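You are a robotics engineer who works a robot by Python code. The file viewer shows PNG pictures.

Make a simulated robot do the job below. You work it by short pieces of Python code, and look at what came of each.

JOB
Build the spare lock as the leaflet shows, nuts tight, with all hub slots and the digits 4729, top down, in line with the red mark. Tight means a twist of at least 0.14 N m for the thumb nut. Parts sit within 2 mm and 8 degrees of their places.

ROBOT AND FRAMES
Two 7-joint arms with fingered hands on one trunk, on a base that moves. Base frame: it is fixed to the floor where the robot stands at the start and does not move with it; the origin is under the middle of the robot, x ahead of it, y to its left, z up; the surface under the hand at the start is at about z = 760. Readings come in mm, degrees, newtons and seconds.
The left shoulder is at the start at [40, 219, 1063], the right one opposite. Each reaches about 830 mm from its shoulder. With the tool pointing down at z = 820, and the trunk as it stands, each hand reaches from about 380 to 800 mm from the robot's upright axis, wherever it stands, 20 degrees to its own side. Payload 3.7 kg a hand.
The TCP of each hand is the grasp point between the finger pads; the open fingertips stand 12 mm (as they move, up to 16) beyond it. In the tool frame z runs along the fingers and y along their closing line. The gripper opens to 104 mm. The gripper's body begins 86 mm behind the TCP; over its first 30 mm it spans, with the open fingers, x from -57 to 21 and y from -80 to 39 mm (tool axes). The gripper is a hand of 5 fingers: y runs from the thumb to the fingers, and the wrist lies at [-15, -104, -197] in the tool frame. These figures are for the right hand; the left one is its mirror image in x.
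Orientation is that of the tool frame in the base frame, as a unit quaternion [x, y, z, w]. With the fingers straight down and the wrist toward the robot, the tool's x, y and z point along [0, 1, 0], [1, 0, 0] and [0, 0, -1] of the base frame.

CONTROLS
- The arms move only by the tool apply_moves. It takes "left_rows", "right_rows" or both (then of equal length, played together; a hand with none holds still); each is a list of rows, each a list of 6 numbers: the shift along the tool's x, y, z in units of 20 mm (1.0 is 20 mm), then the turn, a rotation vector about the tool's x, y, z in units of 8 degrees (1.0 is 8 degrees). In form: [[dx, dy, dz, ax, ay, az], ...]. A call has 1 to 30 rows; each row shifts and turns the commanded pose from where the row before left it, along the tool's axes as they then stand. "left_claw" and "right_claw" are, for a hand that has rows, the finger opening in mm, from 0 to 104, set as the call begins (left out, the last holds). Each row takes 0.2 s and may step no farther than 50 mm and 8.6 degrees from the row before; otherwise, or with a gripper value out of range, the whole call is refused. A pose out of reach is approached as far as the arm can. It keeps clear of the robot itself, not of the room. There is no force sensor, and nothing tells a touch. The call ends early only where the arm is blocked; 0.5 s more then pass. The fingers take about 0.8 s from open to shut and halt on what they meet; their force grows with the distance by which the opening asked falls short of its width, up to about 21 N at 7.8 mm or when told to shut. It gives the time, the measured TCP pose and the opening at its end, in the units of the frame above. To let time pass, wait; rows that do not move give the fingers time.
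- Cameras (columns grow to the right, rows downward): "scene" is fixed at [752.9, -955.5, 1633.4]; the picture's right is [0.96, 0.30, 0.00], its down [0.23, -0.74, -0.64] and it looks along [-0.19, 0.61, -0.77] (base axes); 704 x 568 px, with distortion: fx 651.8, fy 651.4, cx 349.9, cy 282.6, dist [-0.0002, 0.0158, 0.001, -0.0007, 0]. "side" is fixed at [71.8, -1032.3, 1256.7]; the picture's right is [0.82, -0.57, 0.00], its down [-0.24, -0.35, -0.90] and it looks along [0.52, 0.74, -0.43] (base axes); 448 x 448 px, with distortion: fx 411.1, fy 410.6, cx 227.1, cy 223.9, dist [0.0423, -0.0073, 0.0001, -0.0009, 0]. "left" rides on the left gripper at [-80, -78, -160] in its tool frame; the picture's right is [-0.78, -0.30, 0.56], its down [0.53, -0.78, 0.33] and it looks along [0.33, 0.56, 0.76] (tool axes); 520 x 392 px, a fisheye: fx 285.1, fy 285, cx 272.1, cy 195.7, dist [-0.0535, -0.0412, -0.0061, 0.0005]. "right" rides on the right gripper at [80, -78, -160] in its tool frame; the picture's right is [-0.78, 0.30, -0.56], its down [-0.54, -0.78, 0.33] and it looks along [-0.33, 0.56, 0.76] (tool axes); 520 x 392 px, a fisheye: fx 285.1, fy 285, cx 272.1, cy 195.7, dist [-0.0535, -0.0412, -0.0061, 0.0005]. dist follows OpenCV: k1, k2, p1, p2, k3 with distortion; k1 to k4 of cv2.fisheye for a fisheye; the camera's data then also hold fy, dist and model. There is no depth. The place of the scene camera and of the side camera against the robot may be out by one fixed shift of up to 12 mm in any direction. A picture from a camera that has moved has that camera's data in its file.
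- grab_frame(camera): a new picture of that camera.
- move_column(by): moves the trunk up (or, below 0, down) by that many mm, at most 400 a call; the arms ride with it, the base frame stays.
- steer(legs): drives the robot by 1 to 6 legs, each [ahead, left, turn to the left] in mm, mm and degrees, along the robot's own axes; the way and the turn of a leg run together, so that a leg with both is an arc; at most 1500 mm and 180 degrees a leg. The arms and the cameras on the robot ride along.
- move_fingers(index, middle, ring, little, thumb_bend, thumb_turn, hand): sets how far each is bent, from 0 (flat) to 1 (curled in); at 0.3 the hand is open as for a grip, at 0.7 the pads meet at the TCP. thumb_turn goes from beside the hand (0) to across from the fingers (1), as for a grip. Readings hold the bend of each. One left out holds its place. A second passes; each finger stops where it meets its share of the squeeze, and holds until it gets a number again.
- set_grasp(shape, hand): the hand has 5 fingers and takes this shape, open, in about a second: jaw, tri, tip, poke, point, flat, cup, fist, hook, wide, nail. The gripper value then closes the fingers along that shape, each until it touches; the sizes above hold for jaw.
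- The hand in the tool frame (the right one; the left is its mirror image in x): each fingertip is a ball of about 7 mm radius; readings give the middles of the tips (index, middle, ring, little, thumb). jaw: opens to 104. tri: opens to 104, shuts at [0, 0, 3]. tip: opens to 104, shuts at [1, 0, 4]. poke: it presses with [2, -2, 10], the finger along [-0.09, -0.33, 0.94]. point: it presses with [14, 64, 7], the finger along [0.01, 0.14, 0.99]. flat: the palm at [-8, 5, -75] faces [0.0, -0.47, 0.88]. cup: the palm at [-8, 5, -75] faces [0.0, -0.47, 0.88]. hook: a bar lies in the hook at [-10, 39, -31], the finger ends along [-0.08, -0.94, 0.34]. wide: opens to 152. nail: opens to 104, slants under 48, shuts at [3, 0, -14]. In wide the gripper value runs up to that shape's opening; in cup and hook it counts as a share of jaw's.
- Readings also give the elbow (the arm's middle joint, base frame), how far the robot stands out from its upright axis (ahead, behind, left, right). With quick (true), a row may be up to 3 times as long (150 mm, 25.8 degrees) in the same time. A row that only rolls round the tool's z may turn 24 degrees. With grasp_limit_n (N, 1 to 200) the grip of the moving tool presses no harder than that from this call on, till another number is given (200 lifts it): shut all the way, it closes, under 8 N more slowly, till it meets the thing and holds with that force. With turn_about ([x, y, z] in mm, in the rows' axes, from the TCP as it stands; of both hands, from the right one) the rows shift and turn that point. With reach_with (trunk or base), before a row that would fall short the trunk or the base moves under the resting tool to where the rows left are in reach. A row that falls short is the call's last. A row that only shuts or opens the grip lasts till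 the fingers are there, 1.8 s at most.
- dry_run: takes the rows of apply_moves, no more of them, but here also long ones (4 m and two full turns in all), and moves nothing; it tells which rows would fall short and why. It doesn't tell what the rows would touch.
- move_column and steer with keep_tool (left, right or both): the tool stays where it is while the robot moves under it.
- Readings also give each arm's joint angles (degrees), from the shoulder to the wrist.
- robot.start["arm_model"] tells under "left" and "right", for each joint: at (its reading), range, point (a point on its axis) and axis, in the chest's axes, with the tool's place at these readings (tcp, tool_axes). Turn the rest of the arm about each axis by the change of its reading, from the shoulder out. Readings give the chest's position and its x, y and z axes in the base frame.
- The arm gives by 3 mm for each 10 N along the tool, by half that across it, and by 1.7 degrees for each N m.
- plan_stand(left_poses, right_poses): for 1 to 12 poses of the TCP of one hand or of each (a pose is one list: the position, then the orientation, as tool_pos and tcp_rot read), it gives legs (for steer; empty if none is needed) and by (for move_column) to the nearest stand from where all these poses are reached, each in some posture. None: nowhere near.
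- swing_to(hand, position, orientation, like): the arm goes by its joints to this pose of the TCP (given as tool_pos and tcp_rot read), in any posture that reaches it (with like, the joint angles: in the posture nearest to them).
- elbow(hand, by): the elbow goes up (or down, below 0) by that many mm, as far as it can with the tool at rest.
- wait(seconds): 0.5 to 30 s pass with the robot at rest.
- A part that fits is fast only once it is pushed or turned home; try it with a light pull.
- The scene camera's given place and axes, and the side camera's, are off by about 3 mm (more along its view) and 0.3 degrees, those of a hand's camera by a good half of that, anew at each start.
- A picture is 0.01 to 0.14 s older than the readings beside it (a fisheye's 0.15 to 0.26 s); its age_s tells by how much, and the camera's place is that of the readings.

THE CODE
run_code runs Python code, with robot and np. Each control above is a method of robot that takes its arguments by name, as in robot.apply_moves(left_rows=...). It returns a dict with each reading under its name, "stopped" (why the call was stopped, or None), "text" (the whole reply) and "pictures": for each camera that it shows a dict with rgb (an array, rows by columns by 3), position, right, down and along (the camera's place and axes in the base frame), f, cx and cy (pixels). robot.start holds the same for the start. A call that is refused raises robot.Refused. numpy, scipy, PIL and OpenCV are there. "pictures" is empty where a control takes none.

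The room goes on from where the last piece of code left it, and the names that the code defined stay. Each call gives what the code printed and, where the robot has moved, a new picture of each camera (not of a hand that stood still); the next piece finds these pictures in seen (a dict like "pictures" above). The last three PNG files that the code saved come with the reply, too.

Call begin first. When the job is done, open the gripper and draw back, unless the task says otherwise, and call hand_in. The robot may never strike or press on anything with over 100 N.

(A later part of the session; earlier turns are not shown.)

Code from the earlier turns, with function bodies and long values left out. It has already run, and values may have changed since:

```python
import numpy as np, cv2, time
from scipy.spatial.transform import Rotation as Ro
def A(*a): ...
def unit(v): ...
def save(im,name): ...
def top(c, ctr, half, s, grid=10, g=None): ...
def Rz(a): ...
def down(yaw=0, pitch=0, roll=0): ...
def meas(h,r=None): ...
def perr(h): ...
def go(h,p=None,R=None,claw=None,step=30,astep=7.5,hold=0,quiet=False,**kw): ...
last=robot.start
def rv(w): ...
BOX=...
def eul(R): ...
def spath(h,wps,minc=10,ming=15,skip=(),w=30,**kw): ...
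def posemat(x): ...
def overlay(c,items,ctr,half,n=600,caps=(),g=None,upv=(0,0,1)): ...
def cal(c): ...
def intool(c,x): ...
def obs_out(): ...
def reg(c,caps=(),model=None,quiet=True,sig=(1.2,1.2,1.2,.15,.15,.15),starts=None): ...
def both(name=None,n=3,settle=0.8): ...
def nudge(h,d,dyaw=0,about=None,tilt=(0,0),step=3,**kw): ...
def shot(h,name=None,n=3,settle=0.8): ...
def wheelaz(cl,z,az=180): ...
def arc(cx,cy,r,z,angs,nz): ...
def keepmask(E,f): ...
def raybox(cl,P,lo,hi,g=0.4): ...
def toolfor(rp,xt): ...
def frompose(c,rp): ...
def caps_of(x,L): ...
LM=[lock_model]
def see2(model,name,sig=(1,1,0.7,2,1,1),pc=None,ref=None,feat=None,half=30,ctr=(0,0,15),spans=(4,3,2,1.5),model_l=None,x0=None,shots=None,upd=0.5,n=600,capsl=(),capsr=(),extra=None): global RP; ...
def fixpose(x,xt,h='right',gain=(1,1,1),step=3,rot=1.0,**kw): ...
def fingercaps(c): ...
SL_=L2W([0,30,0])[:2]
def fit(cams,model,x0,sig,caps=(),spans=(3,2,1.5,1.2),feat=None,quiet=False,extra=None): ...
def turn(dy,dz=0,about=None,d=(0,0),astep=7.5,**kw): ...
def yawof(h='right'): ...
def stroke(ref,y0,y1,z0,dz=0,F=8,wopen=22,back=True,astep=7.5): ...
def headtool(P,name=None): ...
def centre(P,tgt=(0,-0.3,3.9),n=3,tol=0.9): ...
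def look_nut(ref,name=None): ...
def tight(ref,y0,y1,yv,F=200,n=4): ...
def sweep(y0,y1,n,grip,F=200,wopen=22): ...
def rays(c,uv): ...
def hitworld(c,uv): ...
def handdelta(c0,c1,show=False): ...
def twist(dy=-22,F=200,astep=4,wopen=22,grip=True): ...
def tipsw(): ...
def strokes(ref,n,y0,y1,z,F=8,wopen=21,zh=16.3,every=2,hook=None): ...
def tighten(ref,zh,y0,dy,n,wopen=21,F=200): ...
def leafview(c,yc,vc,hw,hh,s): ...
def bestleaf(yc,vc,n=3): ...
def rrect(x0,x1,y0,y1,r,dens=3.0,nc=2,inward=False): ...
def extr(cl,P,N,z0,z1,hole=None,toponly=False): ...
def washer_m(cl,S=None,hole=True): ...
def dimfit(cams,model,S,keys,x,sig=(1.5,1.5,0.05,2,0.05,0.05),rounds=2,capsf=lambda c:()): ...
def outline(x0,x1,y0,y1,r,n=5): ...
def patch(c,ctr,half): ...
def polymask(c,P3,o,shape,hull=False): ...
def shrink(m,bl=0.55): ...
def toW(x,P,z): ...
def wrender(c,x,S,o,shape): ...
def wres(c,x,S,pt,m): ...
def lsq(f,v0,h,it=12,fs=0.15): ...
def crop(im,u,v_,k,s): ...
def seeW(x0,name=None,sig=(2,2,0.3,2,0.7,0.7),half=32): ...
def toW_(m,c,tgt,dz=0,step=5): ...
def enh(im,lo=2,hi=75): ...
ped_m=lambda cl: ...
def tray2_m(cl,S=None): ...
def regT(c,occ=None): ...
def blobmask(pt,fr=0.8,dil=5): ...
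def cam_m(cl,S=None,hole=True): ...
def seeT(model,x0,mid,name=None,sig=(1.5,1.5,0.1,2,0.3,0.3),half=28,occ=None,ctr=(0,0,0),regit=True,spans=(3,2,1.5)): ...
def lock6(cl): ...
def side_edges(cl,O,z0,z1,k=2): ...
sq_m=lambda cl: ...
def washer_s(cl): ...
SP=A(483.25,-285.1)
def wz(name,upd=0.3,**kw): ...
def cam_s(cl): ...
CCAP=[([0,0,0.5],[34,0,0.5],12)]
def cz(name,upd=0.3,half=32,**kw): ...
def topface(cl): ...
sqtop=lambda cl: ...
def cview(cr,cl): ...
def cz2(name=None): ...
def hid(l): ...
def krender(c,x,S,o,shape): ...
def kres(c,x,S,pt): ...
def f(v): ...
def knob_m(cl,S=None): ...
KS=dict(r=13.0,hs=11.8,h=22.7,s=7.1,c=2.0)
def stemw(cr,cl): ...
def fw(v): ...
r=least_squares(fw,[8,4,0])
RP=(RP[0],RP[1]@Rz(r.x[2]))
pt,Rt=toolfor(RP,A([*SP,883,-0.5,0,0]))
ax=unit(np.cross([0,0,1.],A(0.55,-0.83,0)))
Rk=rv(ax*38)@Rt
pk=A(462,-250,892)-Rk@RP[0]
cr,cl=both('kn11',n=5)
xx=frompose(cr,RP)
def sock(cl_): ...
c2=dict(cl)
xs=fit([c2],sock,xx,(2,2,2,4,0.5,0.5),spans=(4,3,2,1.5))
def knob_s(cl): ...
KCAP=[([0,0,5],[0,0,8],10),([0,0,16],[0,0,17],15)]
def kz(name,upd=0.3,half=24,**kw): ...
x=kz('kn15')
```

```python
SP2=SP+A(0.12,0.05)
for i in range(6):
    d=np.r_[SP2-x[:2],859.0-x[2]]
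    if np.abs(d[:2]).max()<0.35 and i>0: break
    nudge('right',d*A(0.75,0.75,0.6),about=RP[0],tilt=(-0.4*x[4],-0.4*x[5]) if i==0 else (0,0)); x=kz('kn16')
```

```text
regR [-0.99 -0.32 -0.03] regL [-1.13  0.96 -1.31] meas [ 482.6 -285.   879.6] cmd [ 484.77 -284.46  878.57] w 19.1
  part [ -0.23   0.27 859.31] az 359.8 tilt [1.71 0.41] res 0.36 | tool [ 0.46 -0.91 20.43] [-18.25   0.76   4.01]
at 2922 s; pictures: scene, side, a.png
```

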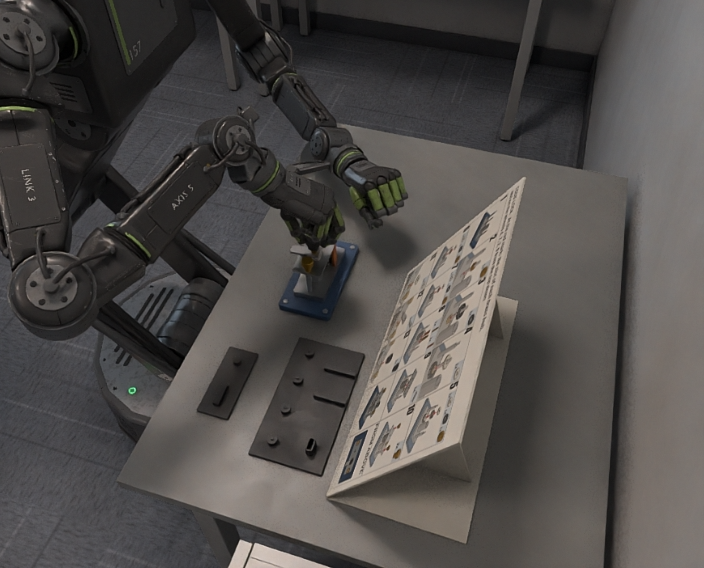

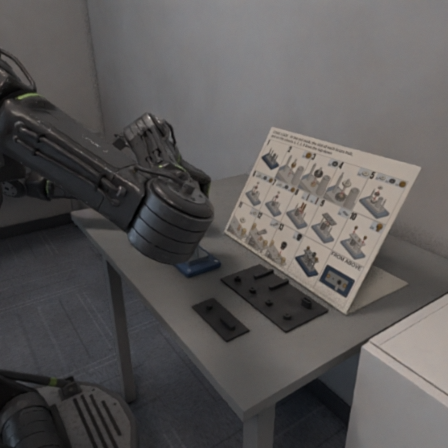

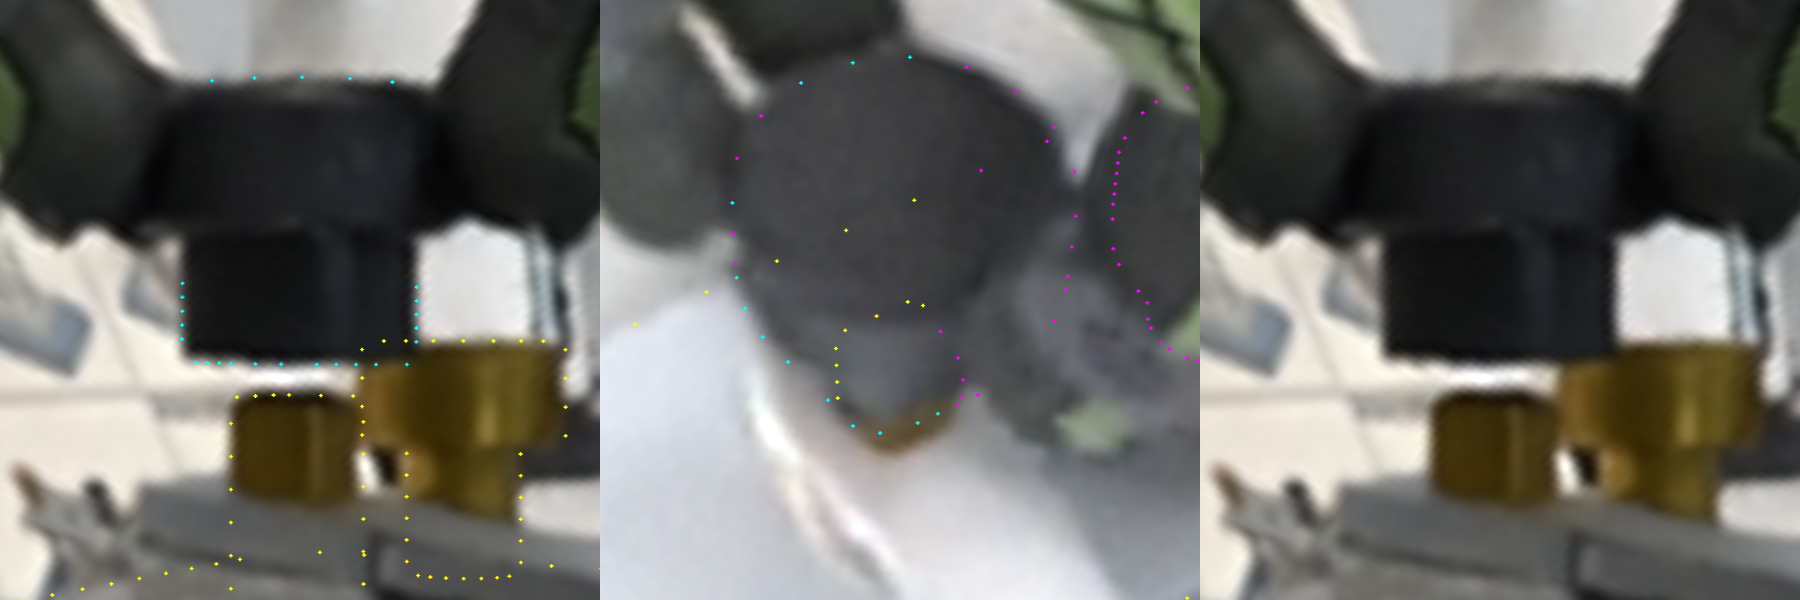

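```python
nudge('right',(0.3,-0.1,-4.2),step=1.2); x=kz('kn17',upd=0); print(perr('right'))
```

```text
regR [-0.62 -1.14  0.33] regL [-1.08  0.93 -1.41] meas [ 484.1 -285.8  875. ] cmd [ 485.07 -284.56  874.37] w 19.0
  part [ -0.58   0.9  854.8 ] az 359.8 tilt [2.26 0.07] res 0.40 | tool [ 1.63 -0.74 20.3 ] [-18.24   0.32   4.38]
(array([-0.97, -1.24,  0.63]), array([-0.46,  0.38,  0.28]))
at 2924 s; pictures: scene, right, side, a.png
```

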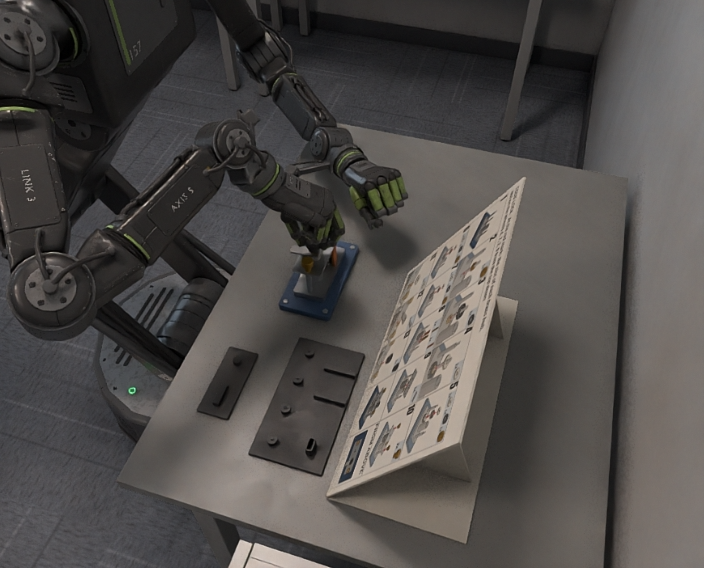

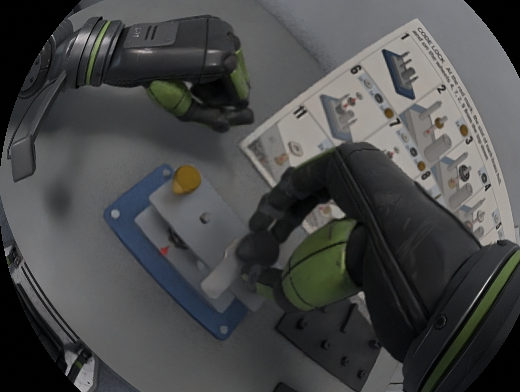

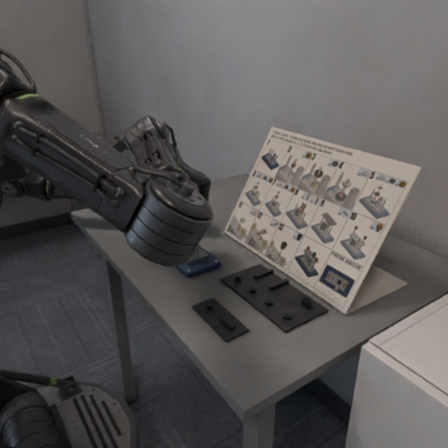

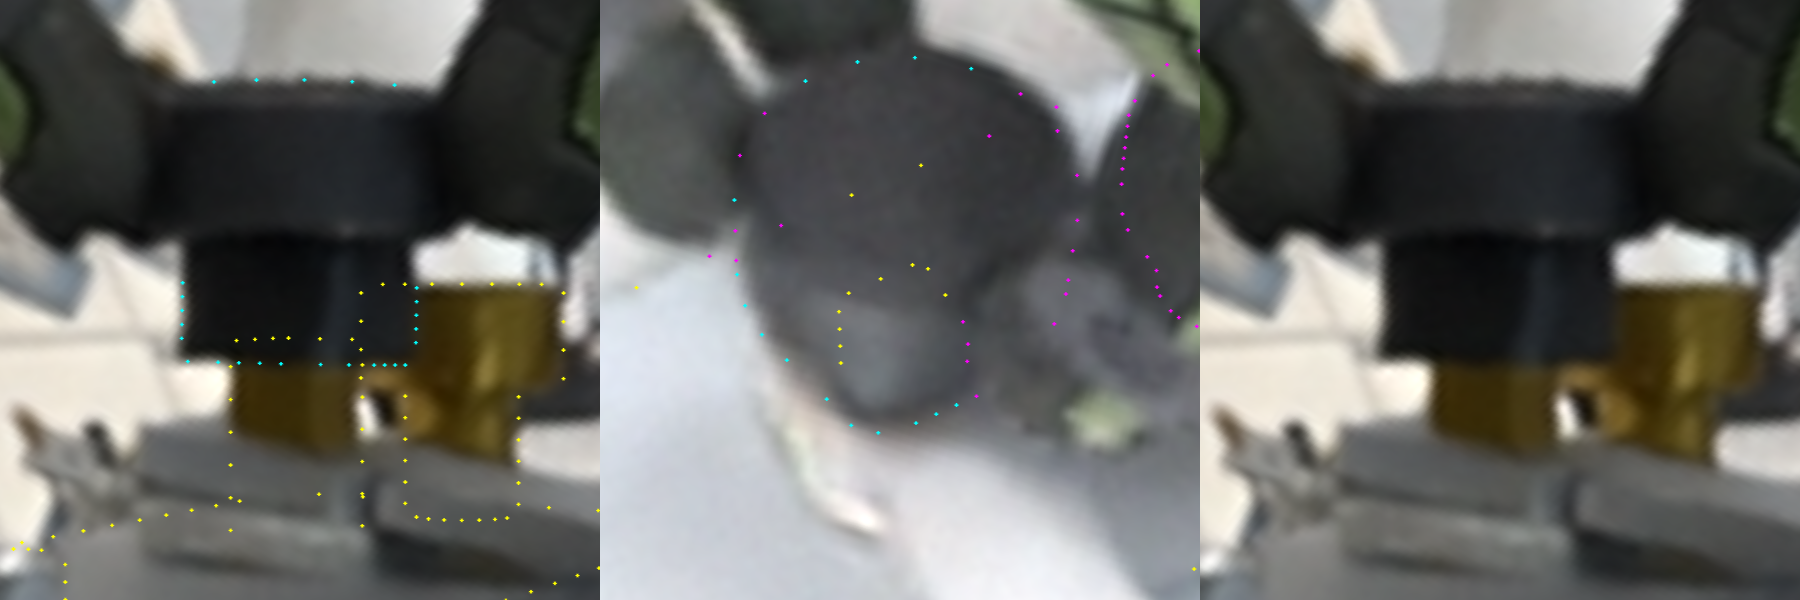

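```python
ims=[]
for k in range(2):
    nudge('right',(0,0.2,-3),step=1); zp=x[2]; x=kz('kn18',upd=0); print(perr('right')[0]); ims.append(see2.ims[2])
    if zp-x[2]<1.2: break
save(np.hstack(ims+[see2.ims[0]]),'a.png')
```

```text
regR [-0.44  0.08  0.08] regL [-1.1   0.88 -1.42] meas [ 483.  -284.9  872.2] cmd [ 485.07 -284.36  871.37] w 19.1
  part [ -0.59   0.65 851.96] az 359.8 tilt [2.14 0.49] res 0.44 | tool [ 1.33 -1.03 20.07] [-18.25   0.74   4.38]
[-2.07 -0.54  0.83]
regR [-0.37 -0.09  0.48] regL [-1.23  1.09 -1.22] meas [ 482.9 -284.8  869.2] cmd [ 485.07 -284.16  868.37] w 18.9
  part [ -0.72   0.33 850.02] az 359.8 tilt [ 0.75 -0.05] res 0.36 | tool [ 0.28 -0.74 19.9 ] [-18.23   0.75   3.  ]
[-2.17 -0.64  0.83]
at 2932 s; pictures: scene, right, side, a.png
```

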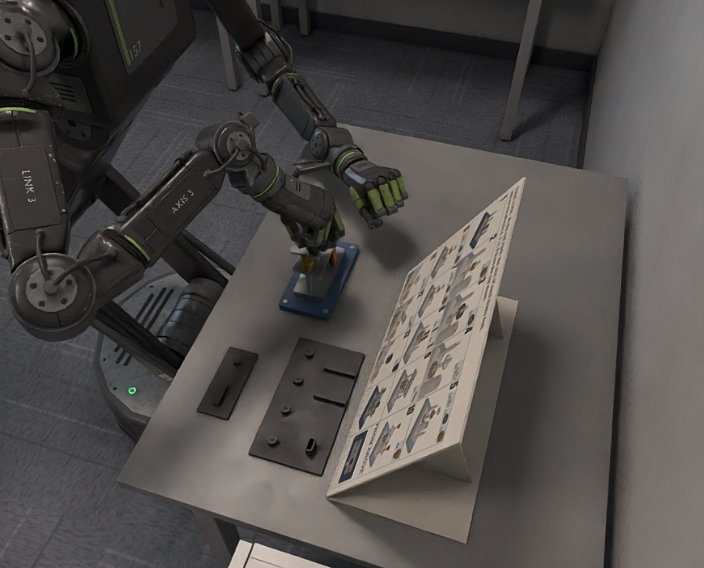

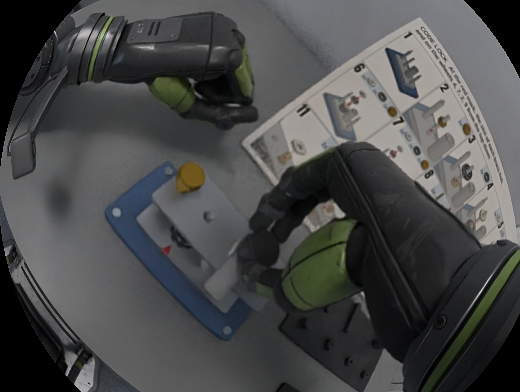

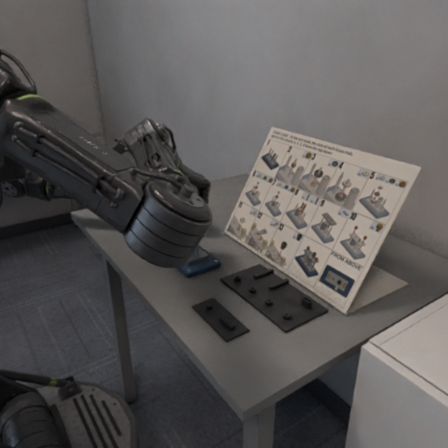

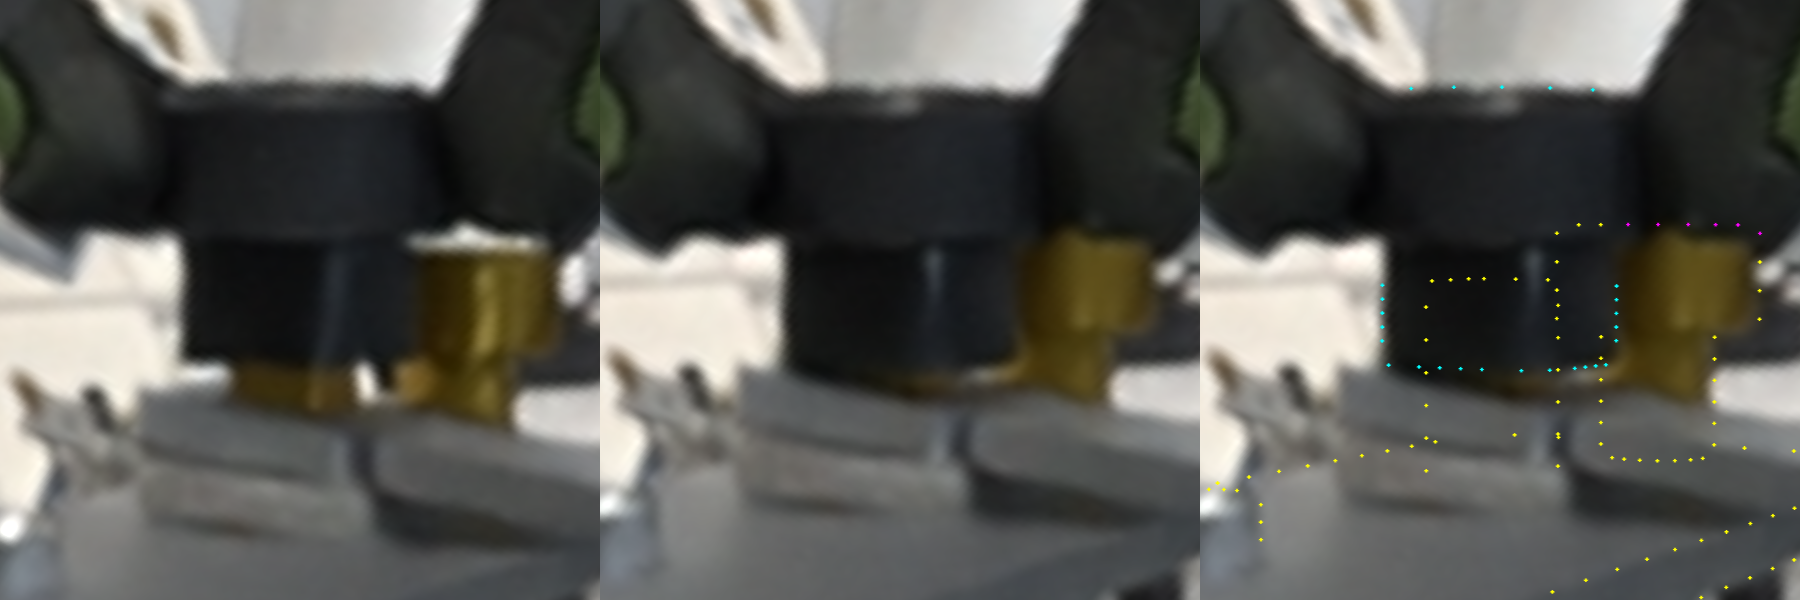

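```python
go('right',claw=0,hold=3,quiet=True,grasp_limit_n=200)
l0=0.8; ims=[]
def camtilt():
    cl=see2.c[1]; ml=lambda c:keepmask(cam_s(c),lambda P:P[:,0]>13)
    xl=fit([cl],ml,A([*SP,845.3,179.5,0,-3]),(0.1,0.1,1.5,0.3,0.5,4),spans=(5,3,2,1.5),quiet=True); return xl[[2,5]]
for k in range(4):
    nudge('right',(0,0,-2),step=1); x=kz('kn19',upd=0); lag=perr('right')[0][2]-l0; print('   lag %.1f F %.0f'%(lag,lag/0.3),'cam z,tilt',camtilt()); ims.append(overlay(see2.c[1],[],A(SP[0]-10,SP[1],853),32,480))
    if lag>5.5: break
save(np.hstack(ims),'a.png')
```

```text
regR [-0.64  0.12  0.14] regL [-1.26  1.11 -1.23] meas [ 481.9 -284.1  868.3] cmd [ 485.07 -284.16  866.37] w 17.6
  part [ -0.11   0.14 848.37] az 359.8 tilt [0.87 0.25] res 0.48 | tool [-0.18 -0.19 19.9 ] [-18.23   0.89   3.17]
   lag 1.1 F 4 cam z,tilt [845.22  -3.63]
regR [-0.11 -0.25  0.66] regL [-1.06  0.89 -1.38] meas [ 482.8 -284.5  867.7] cmd [ 485.07 -284.16  864.37] w 16.7
  part [ -0.16   1.06 848.22] az 359.9 tilt [2.17 0.11] res 0.43 | tool [ 0.71  0.04 19.09] [-18.24   0.41   4.27]
   lag 2.5 F 8 cam z,tilt [845.23  -2.28]
regR [-0.08  0.01  0.09] regL [-1.24  0.99 -1.23] meas [ 482.8 -284.4  867.4] cmd [ 485.07 -284.16  862.37] w 16.7
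  part [  0.25   0.5  848.13] az 359.8 tilt [ 2.02 -0.06] res 0.40 | tool [-0.19  0.19 19.08] [-18.25   0.51   4.14]
   lag 4.2 F 14 cam z,tilt [844.91  -1.89]
regR [-0.3   0.73 -0.26] regL [-1.8   0.91 -0.08] meas [ 482.9 -282.9  865.5] cmd [ 485.07 -284.16  860.37] w 16.9
  part [  0.67   0.58 847.72] az 359.8 tilt [2.16 0.63] res 0.40 | tool [-0.22  0.1  18.77] [-18.26   1.11   4.44]
   lag 4.3 F 14 cam z,tilt [844.43  -1.3 ]
at 2941 s; pictures: scene, right, side, a.png
```

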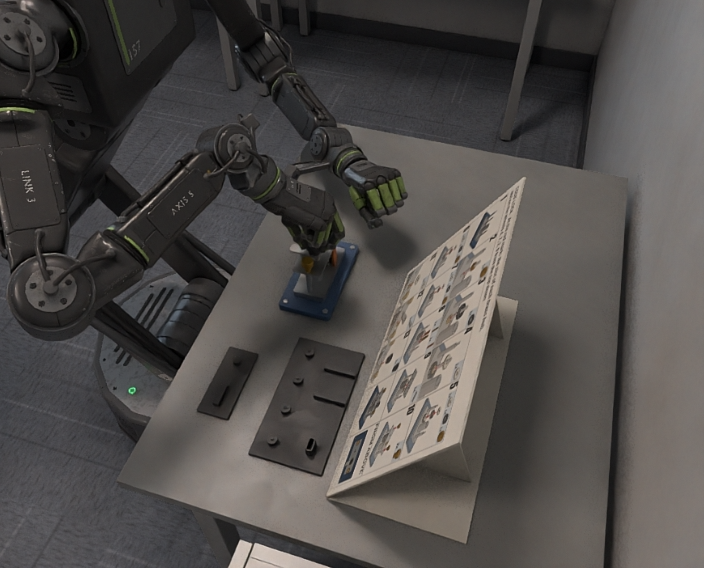

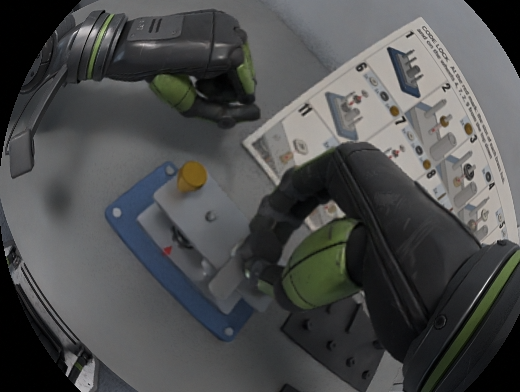

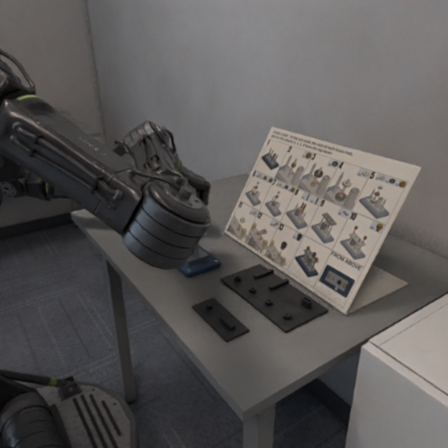

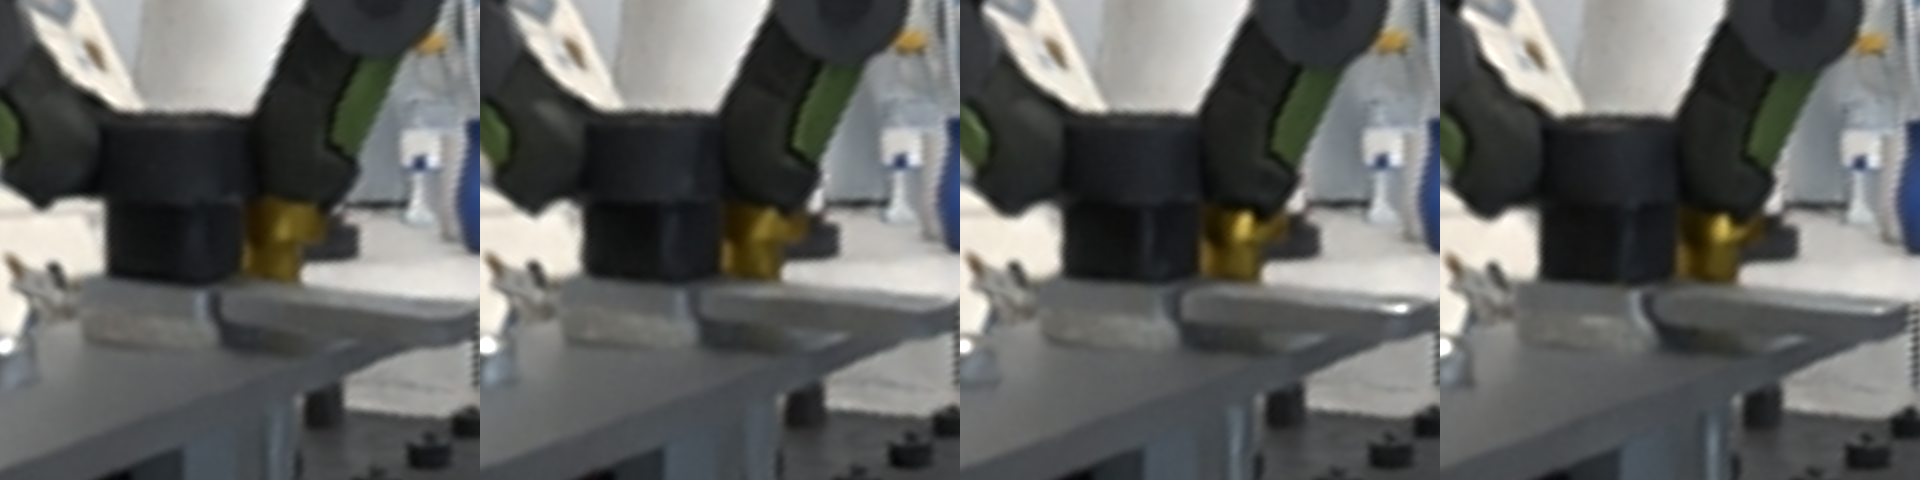

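```python
ims=[]
for k in range(3):
    nudge('right',(0,0,-2),step=1); x=kz('kn20',upd=0); lag=perr('right')[0][2]-l0; print('   lag %.1f F %.0f'%(lag,lag/0.3),'cam z,tilt',camtilt()); ims.append(overlay(see2.c[1],[],A(SP[0]-10,SP[1],853),32,600))
    if lag>7.2 or intool(see2.c[0],x)[0][2]<16.5: break
save(np.hstack(ims),'a.png')
```

```text
regR [-0.23 -0.    0.05] regL [-1.73  0.84 -0.08] meas [ 482.9 -282.5  865.1] cmd [ 485.07 -284.16  858.37] w 17.2
  part [  0.28   1.44 847.57] az 359.8 tilt [2.91 0.34] res 0.45 | tool [ 0.27 -0.27 18.44] [-18.27   0.8    5.12]
   lag 5.9 F 20 cam z,tilt [844.48  -1.36]
regR [-0.44 -0.56  0.37] regL [-1.29  0.59 -0.29] meas [ 482.2 -284.1  865.2] cmd [ 485.07 -284.16  856.37] w 16.9
  part [  0.41   0.6  847.64] az 359.8 tilt [ 1.88 -1.62] res 0.46 | tool [-0.55 -0.26 18.04] [-18.22  -0.65   3.48]
   lag 8.0 F 27 cam z,tilt [844.95  -1.7 ]
at 2945 s; pictures: scene, side, a.png
```

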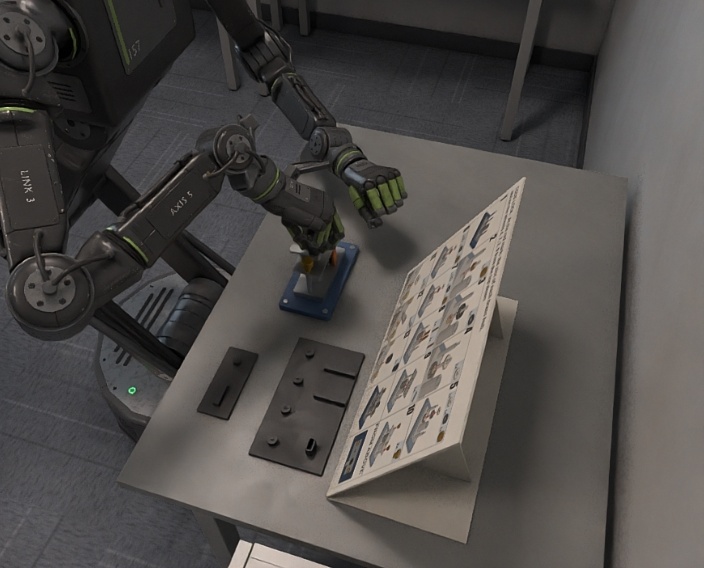

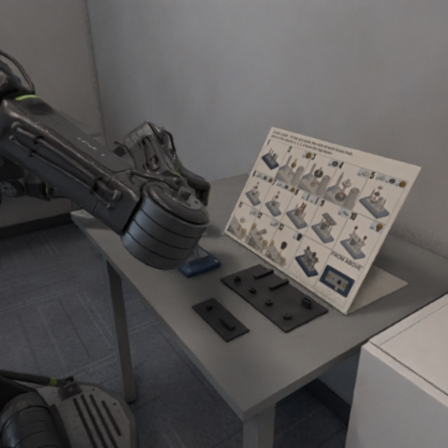

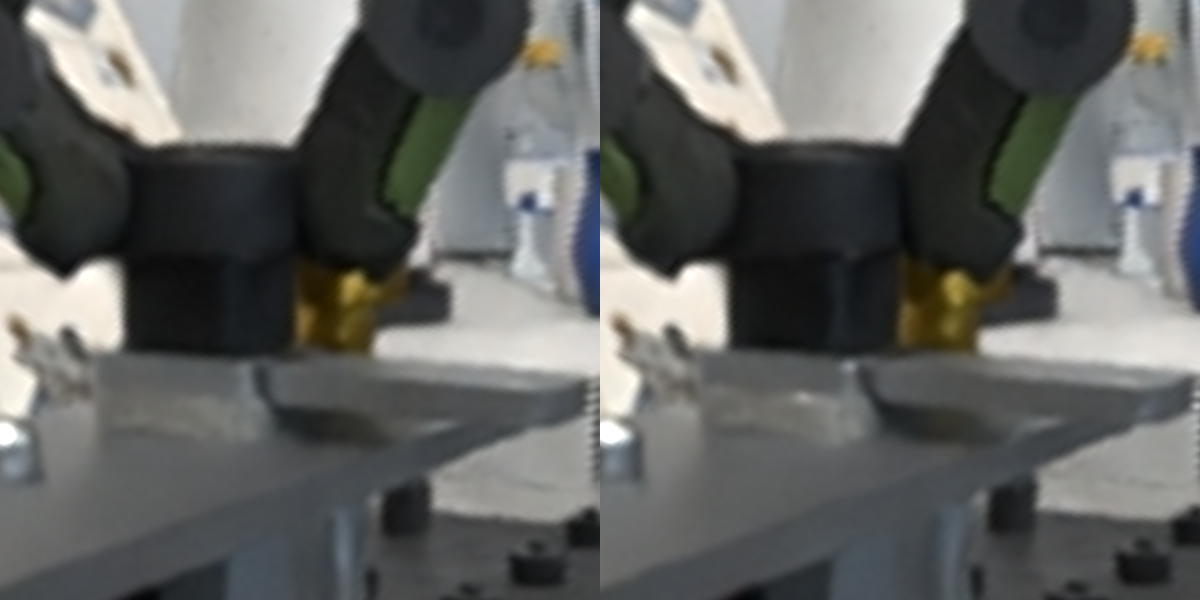

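```python
ims=[]
nudge('right',(0,0,7.5),step=2); x=kz('kn21',upd=0); print('   lag %.1f'%(perr('right')[0][2]-l0),camtilt()); ims.append(overlay(see2.c[1],[],A(SP[0]-10,SP[1],853),32,600))
for k in range(2):
    nudge('right',(0,0,2),step=1); x=kz('kn22',upd=0); lag=perr('right')[0][2]-l0; print('   lag %.1f F %.0f'%(lag,lag/0.3),camtilt()); ims.append(overlay(see2.c[1],[],A(SP[0]-10,SP[1],853),32,600))
    if lag<-1.8 or x[2]>849: break
save(np.hstack(ims),'a.png')
```

```text
regR [-0.72 -0.02  0.52] regL [-1.46  0.67 -0.12] meas [ 481.4 -283.3  867.5] cmd [ 485.07 -284.16  863.87] w 16.5
  part [  0.27   0.82 847.81] az 359.9 tilt [2.93 1.  ] res 0.43 | tool [-0.34 -0.03 19.15] [-18.27   1.03   5.25]
   lag 2.8 [844.95  -1.61]
regR [-0.71 -0.27  0.48] regL [-0.27  1.2  -0.6 ] meas [ 481.5 -283.3  867.7] cmd [ 485.07 -284.16  865.87] w 16.4
  part [  0.16   0.81 848.12] az 359.8 tilt [2.22 0.15] res 0.45 | tool [-0.29 -0.18 19.05] [-18.24   0.38   4.36]
   lag 1.0 F 3 [845.16  -1.72]
regR [-0.8   0.07 -0.47] regL [-0.26  0.78 -1.05] meas [ 481.9 -284.   866.5] cmd [ 485.07 -284.16  867.87] w 16.0
  part [  0.51   0.3  848.37] az 359.8 tilt [2.22 1.43] res 0.44 | tool [-0.51  0.06 19.4 ] [-18.27   1.48   4.69]
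   lag -2.2 F -7 [845.5   -1.55]
at 2951 s; pictures: scene, side, a.png
```

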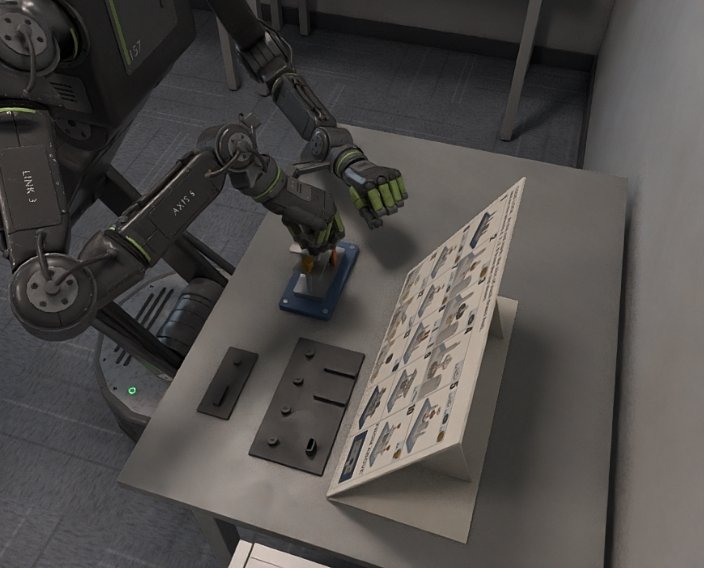

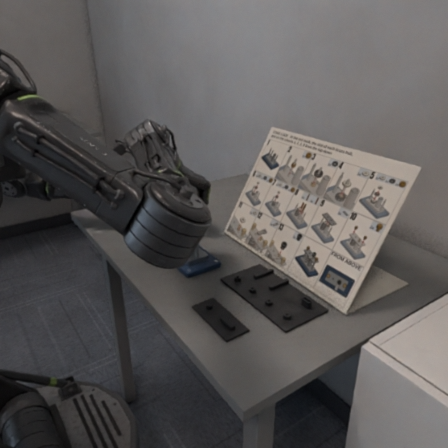

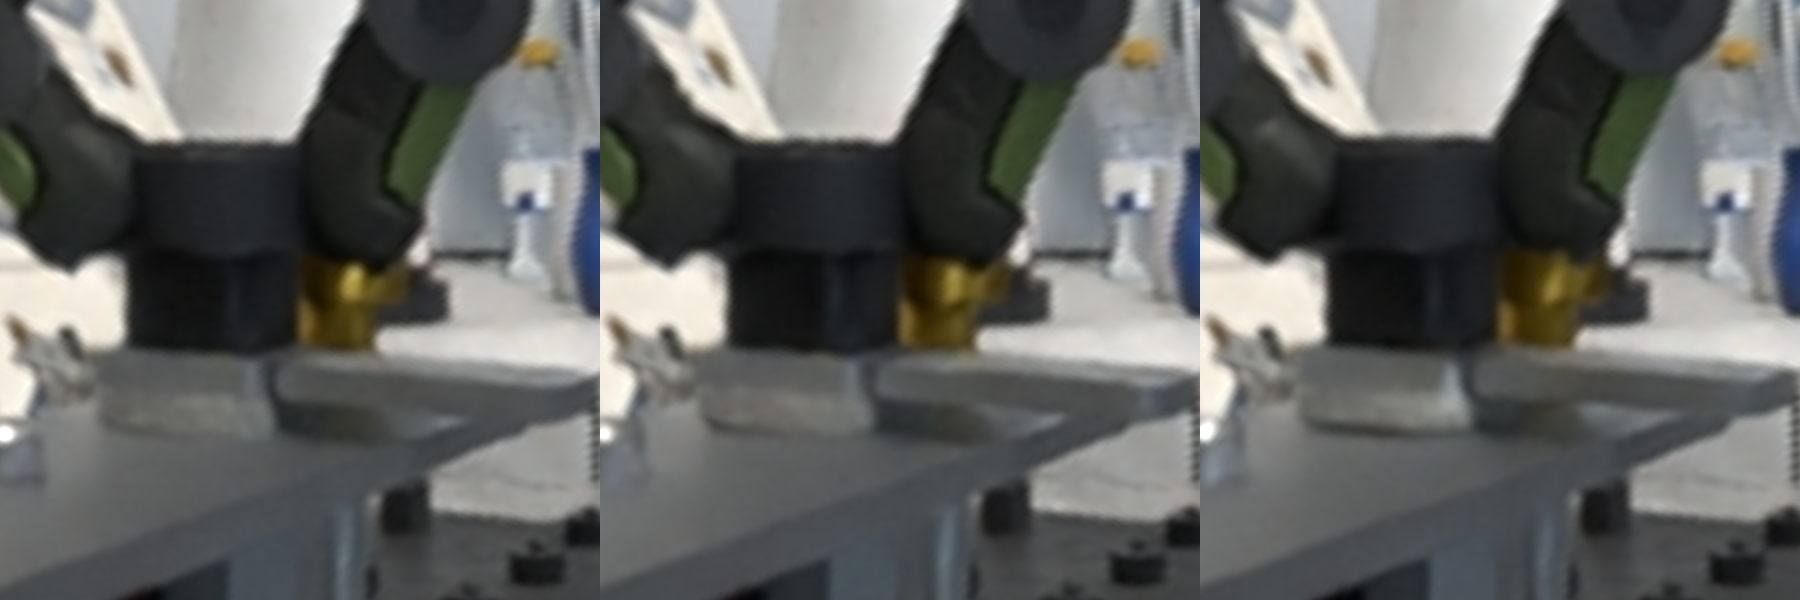

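```python
nudge('right',(0,0,-8),step=2); x=kz('kn23',upd=0); print('   lag %.1f'%(perr('right')[0][2]-l0),camtilt())
nudge('right',(0,0,3),step=2)
go('right',claw=32,hold=4,quiet=True)
nudge('right',(0,0,45),step=6)
x=kz('kn24',upd=0,x0=A([*SP,847.7,-0.3,0,0]),half=30); print(camtilt())
save(np.hstack([see2.ims[0],overlay(see2.c[1],[],A(SP[0]-8,SP[1],850),36,600),overlay(see2.c[0],[],A(SP[0]-8,SP[1],850),45,600)]),'a.png')
```

```text
regR [-0.86 -0.47  0.55] regL [-1.18  1.52 -1.02] meas [ 483.4 -284.4  866.8] cmd [ 485.07 -284.16  859.87] w 16.1
  part [  0.38   1.24 847.85] az 360.0 tilt [2.28 1.25] res 0.39 | tool [ 0.53 -0.36 18.56] [-18.28   1.77   4.76]
   lag 6.1 [844.49  -0.66]
regR [-0.27 -1.47 -0.07] regL [-0.79  1.22 -0.63] meas [ 482.9 -286.3  907.8] cmd [ 485.07 -284.16  907.87] w 33.6
  part [ -0.15   1.27 848.34] az 359.7 tilt [ 0.74 -0.02] res 0.37 | tool [ 3.05 -1.45 60.63] [-18.35   0.72   3.13]
[845.06  -3.01]
at 2959 s; pictures: scene, right, side, a.png
```

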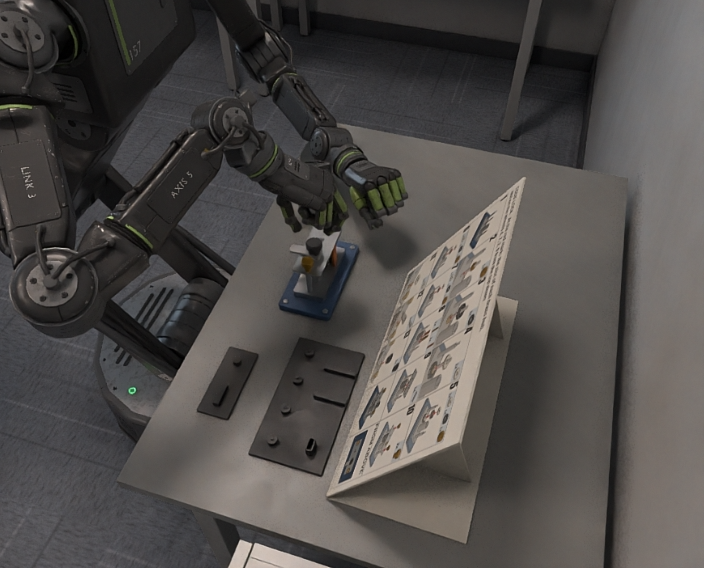

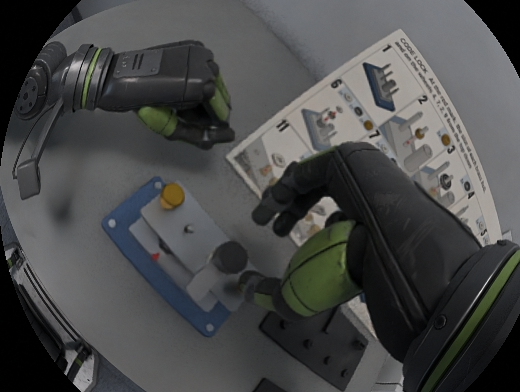

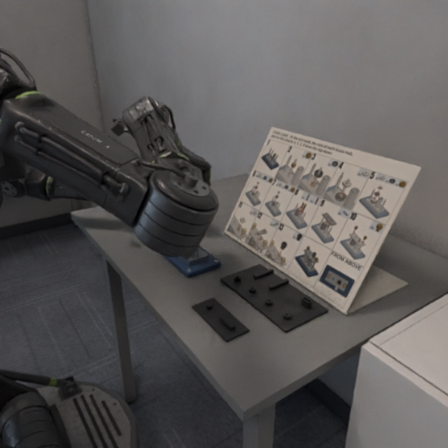

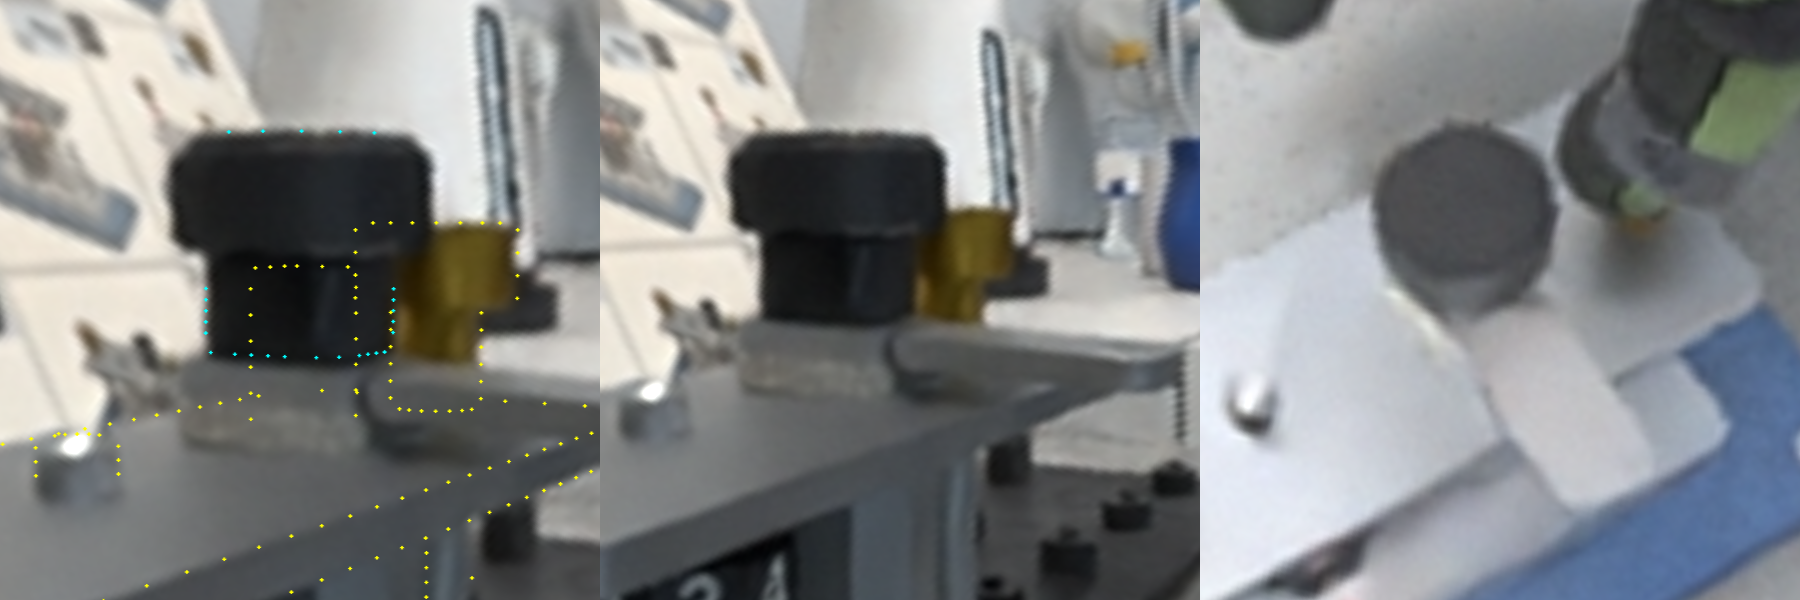

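```python
BOX['lock']=([440,-330,760],[512,-203,872])
spath('right',[((490,-345,935),down(5))],w=32,skip=('lock',),quiet=True)
cr,cl=both('fin0'); cr=reg(cr,caps=fingercaps(cr)+caps_of(A([*SP,845,180,0,0]),CCAP)+caps_of(A([*SP,847.7,0,0,0]),KCAP),model=LM[0]); cl=reg(cl,caps=caps_of(A([*SP,845,180,0,0]),CCAP)+caps_of(A([*SP,847.7,0,0,0]),KCAP),model=LM[0])
for z in (821.3,809.2,797.2,785.2): print(z,wheelaz(cl,z))
save(np.hstack([top(cr,A(475,-270,847),70,6),overlay(cl,[],A(475,-247,808),45,840)]),'b.png')
```

```text
wheel at [  0.66   0.01 821.17] az 180.8 from 2 digits
821.3 [ 484.31 -246.99  821.17  180.83    0.      0.  ]
wheel at [  0.33   0.58 809.54] az 178.8 from 3 digits
809.2 [ 483.98 -246.42  809.54  178.8     0.      0.  ]
wheel at [  0.3    0.36 797.13] az 175.7 from 1 digits
797.2 [ 483.95 -246.64  797.13  175.66    0.      0.  ]
wheel at [ -0.03  -0.07 785.39] az 179.8 from 4 digits
785.2 [ 483.62 -247.07  785.39  179.84    0.      0.  ]
at 2961 s; pictures: scene, right, side, b.png
```

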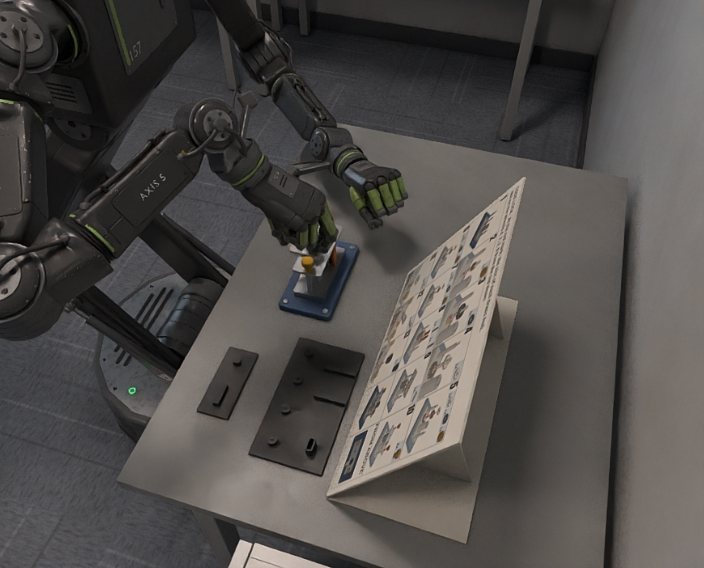

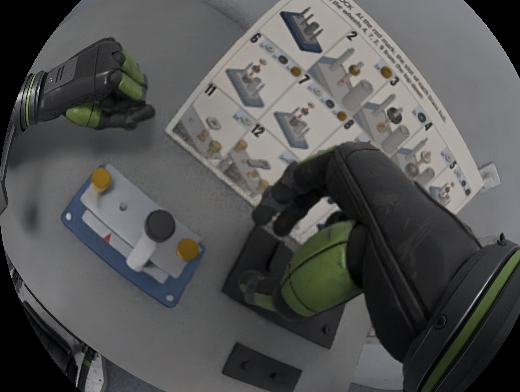

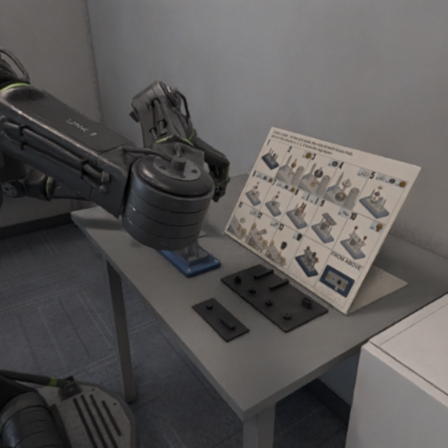

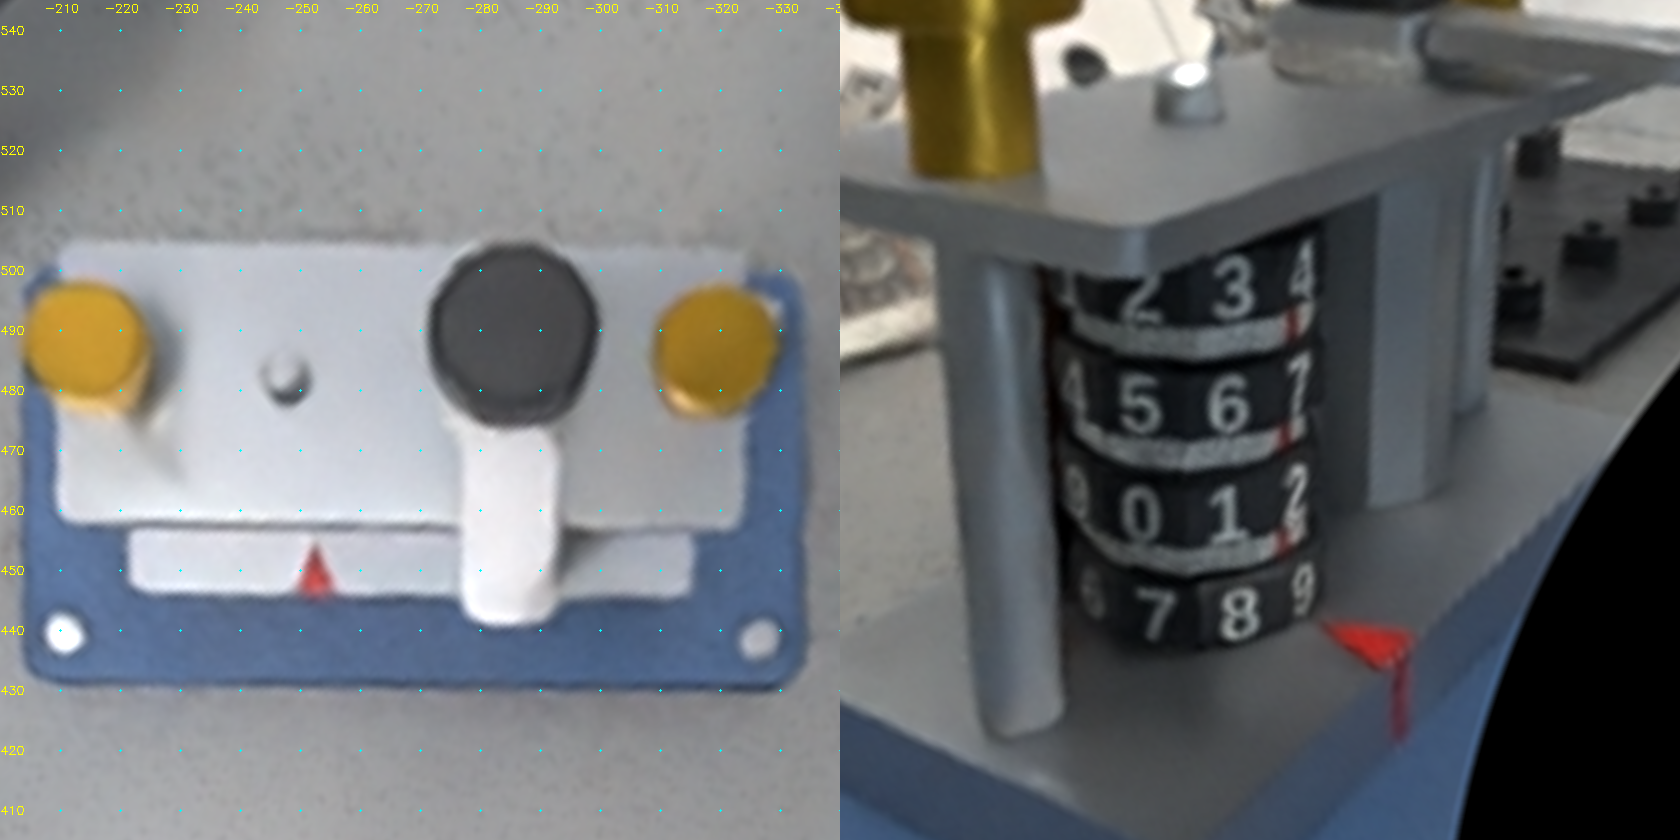

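```python
obs_out()
AB=A(0,-0.3,3.9)
spath('right',[((484,-260,935),down(30)),((SL_[0],SL_[1],885),down(50))],w=30,skip=('lock',),claw=30,quiet=True)
_caps0=caps_of(A([*SP,845,180,0,0]),CCAP)+caps_of(A([*SP,847.7,0,0,0]),KCAP)
def headtool(P,name=None):
    cr=cal(shot('right',name,n=3,settle=0.6)); cr=reg(cr,caps=fingercaps(cr)+_caps0,model=LM[0]); p,R=cr['tool']; headtool.c=cr
    return R.T@(A(P)-p),R
it,R=headtool((*SL_,856.0)); print(it); nudge('right',R@(it-AB)+A(0,0,12),step=6)
it,R=headtool((*SL_,856.0)); print(it); nudge('right',R@(it-AB),step=4)
it=centre((*SL_,856.0),n=3,tol=1.0)
assert np.abs(it-AB).max()<1.6
go('right',claw=0,hold=3,quiet=True,grasp_limit_n=200)
for j in range(2):
    turn(-22,about=AB,astep=5); print(last['right_width'],A(last['right_fingertips'])[[0,1,4],0],perr('right')[1][2])
go('right',claw=28,hold=3,quiet=True)
nudge('right',(0,0,60),step=8)
print(meas('right')[0])
```

```text
[-3.47  0.65 29.62]
[ 1.94  1.64 16.08]
head in tool [ 0.31 -0.24  2.97] move [-0.19  0.25  0.93] meas [ 482.6 -217.3  859.6]
6.2 [ 9.9 -8.6 -3.7] 0.6621411810833836
6.2 [  8.7 -11.1  -3.7] 0.6472791460290181
[ 484.9 -216.9  919.6]
at 2981 s; pictures: scene, right, left, side
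```

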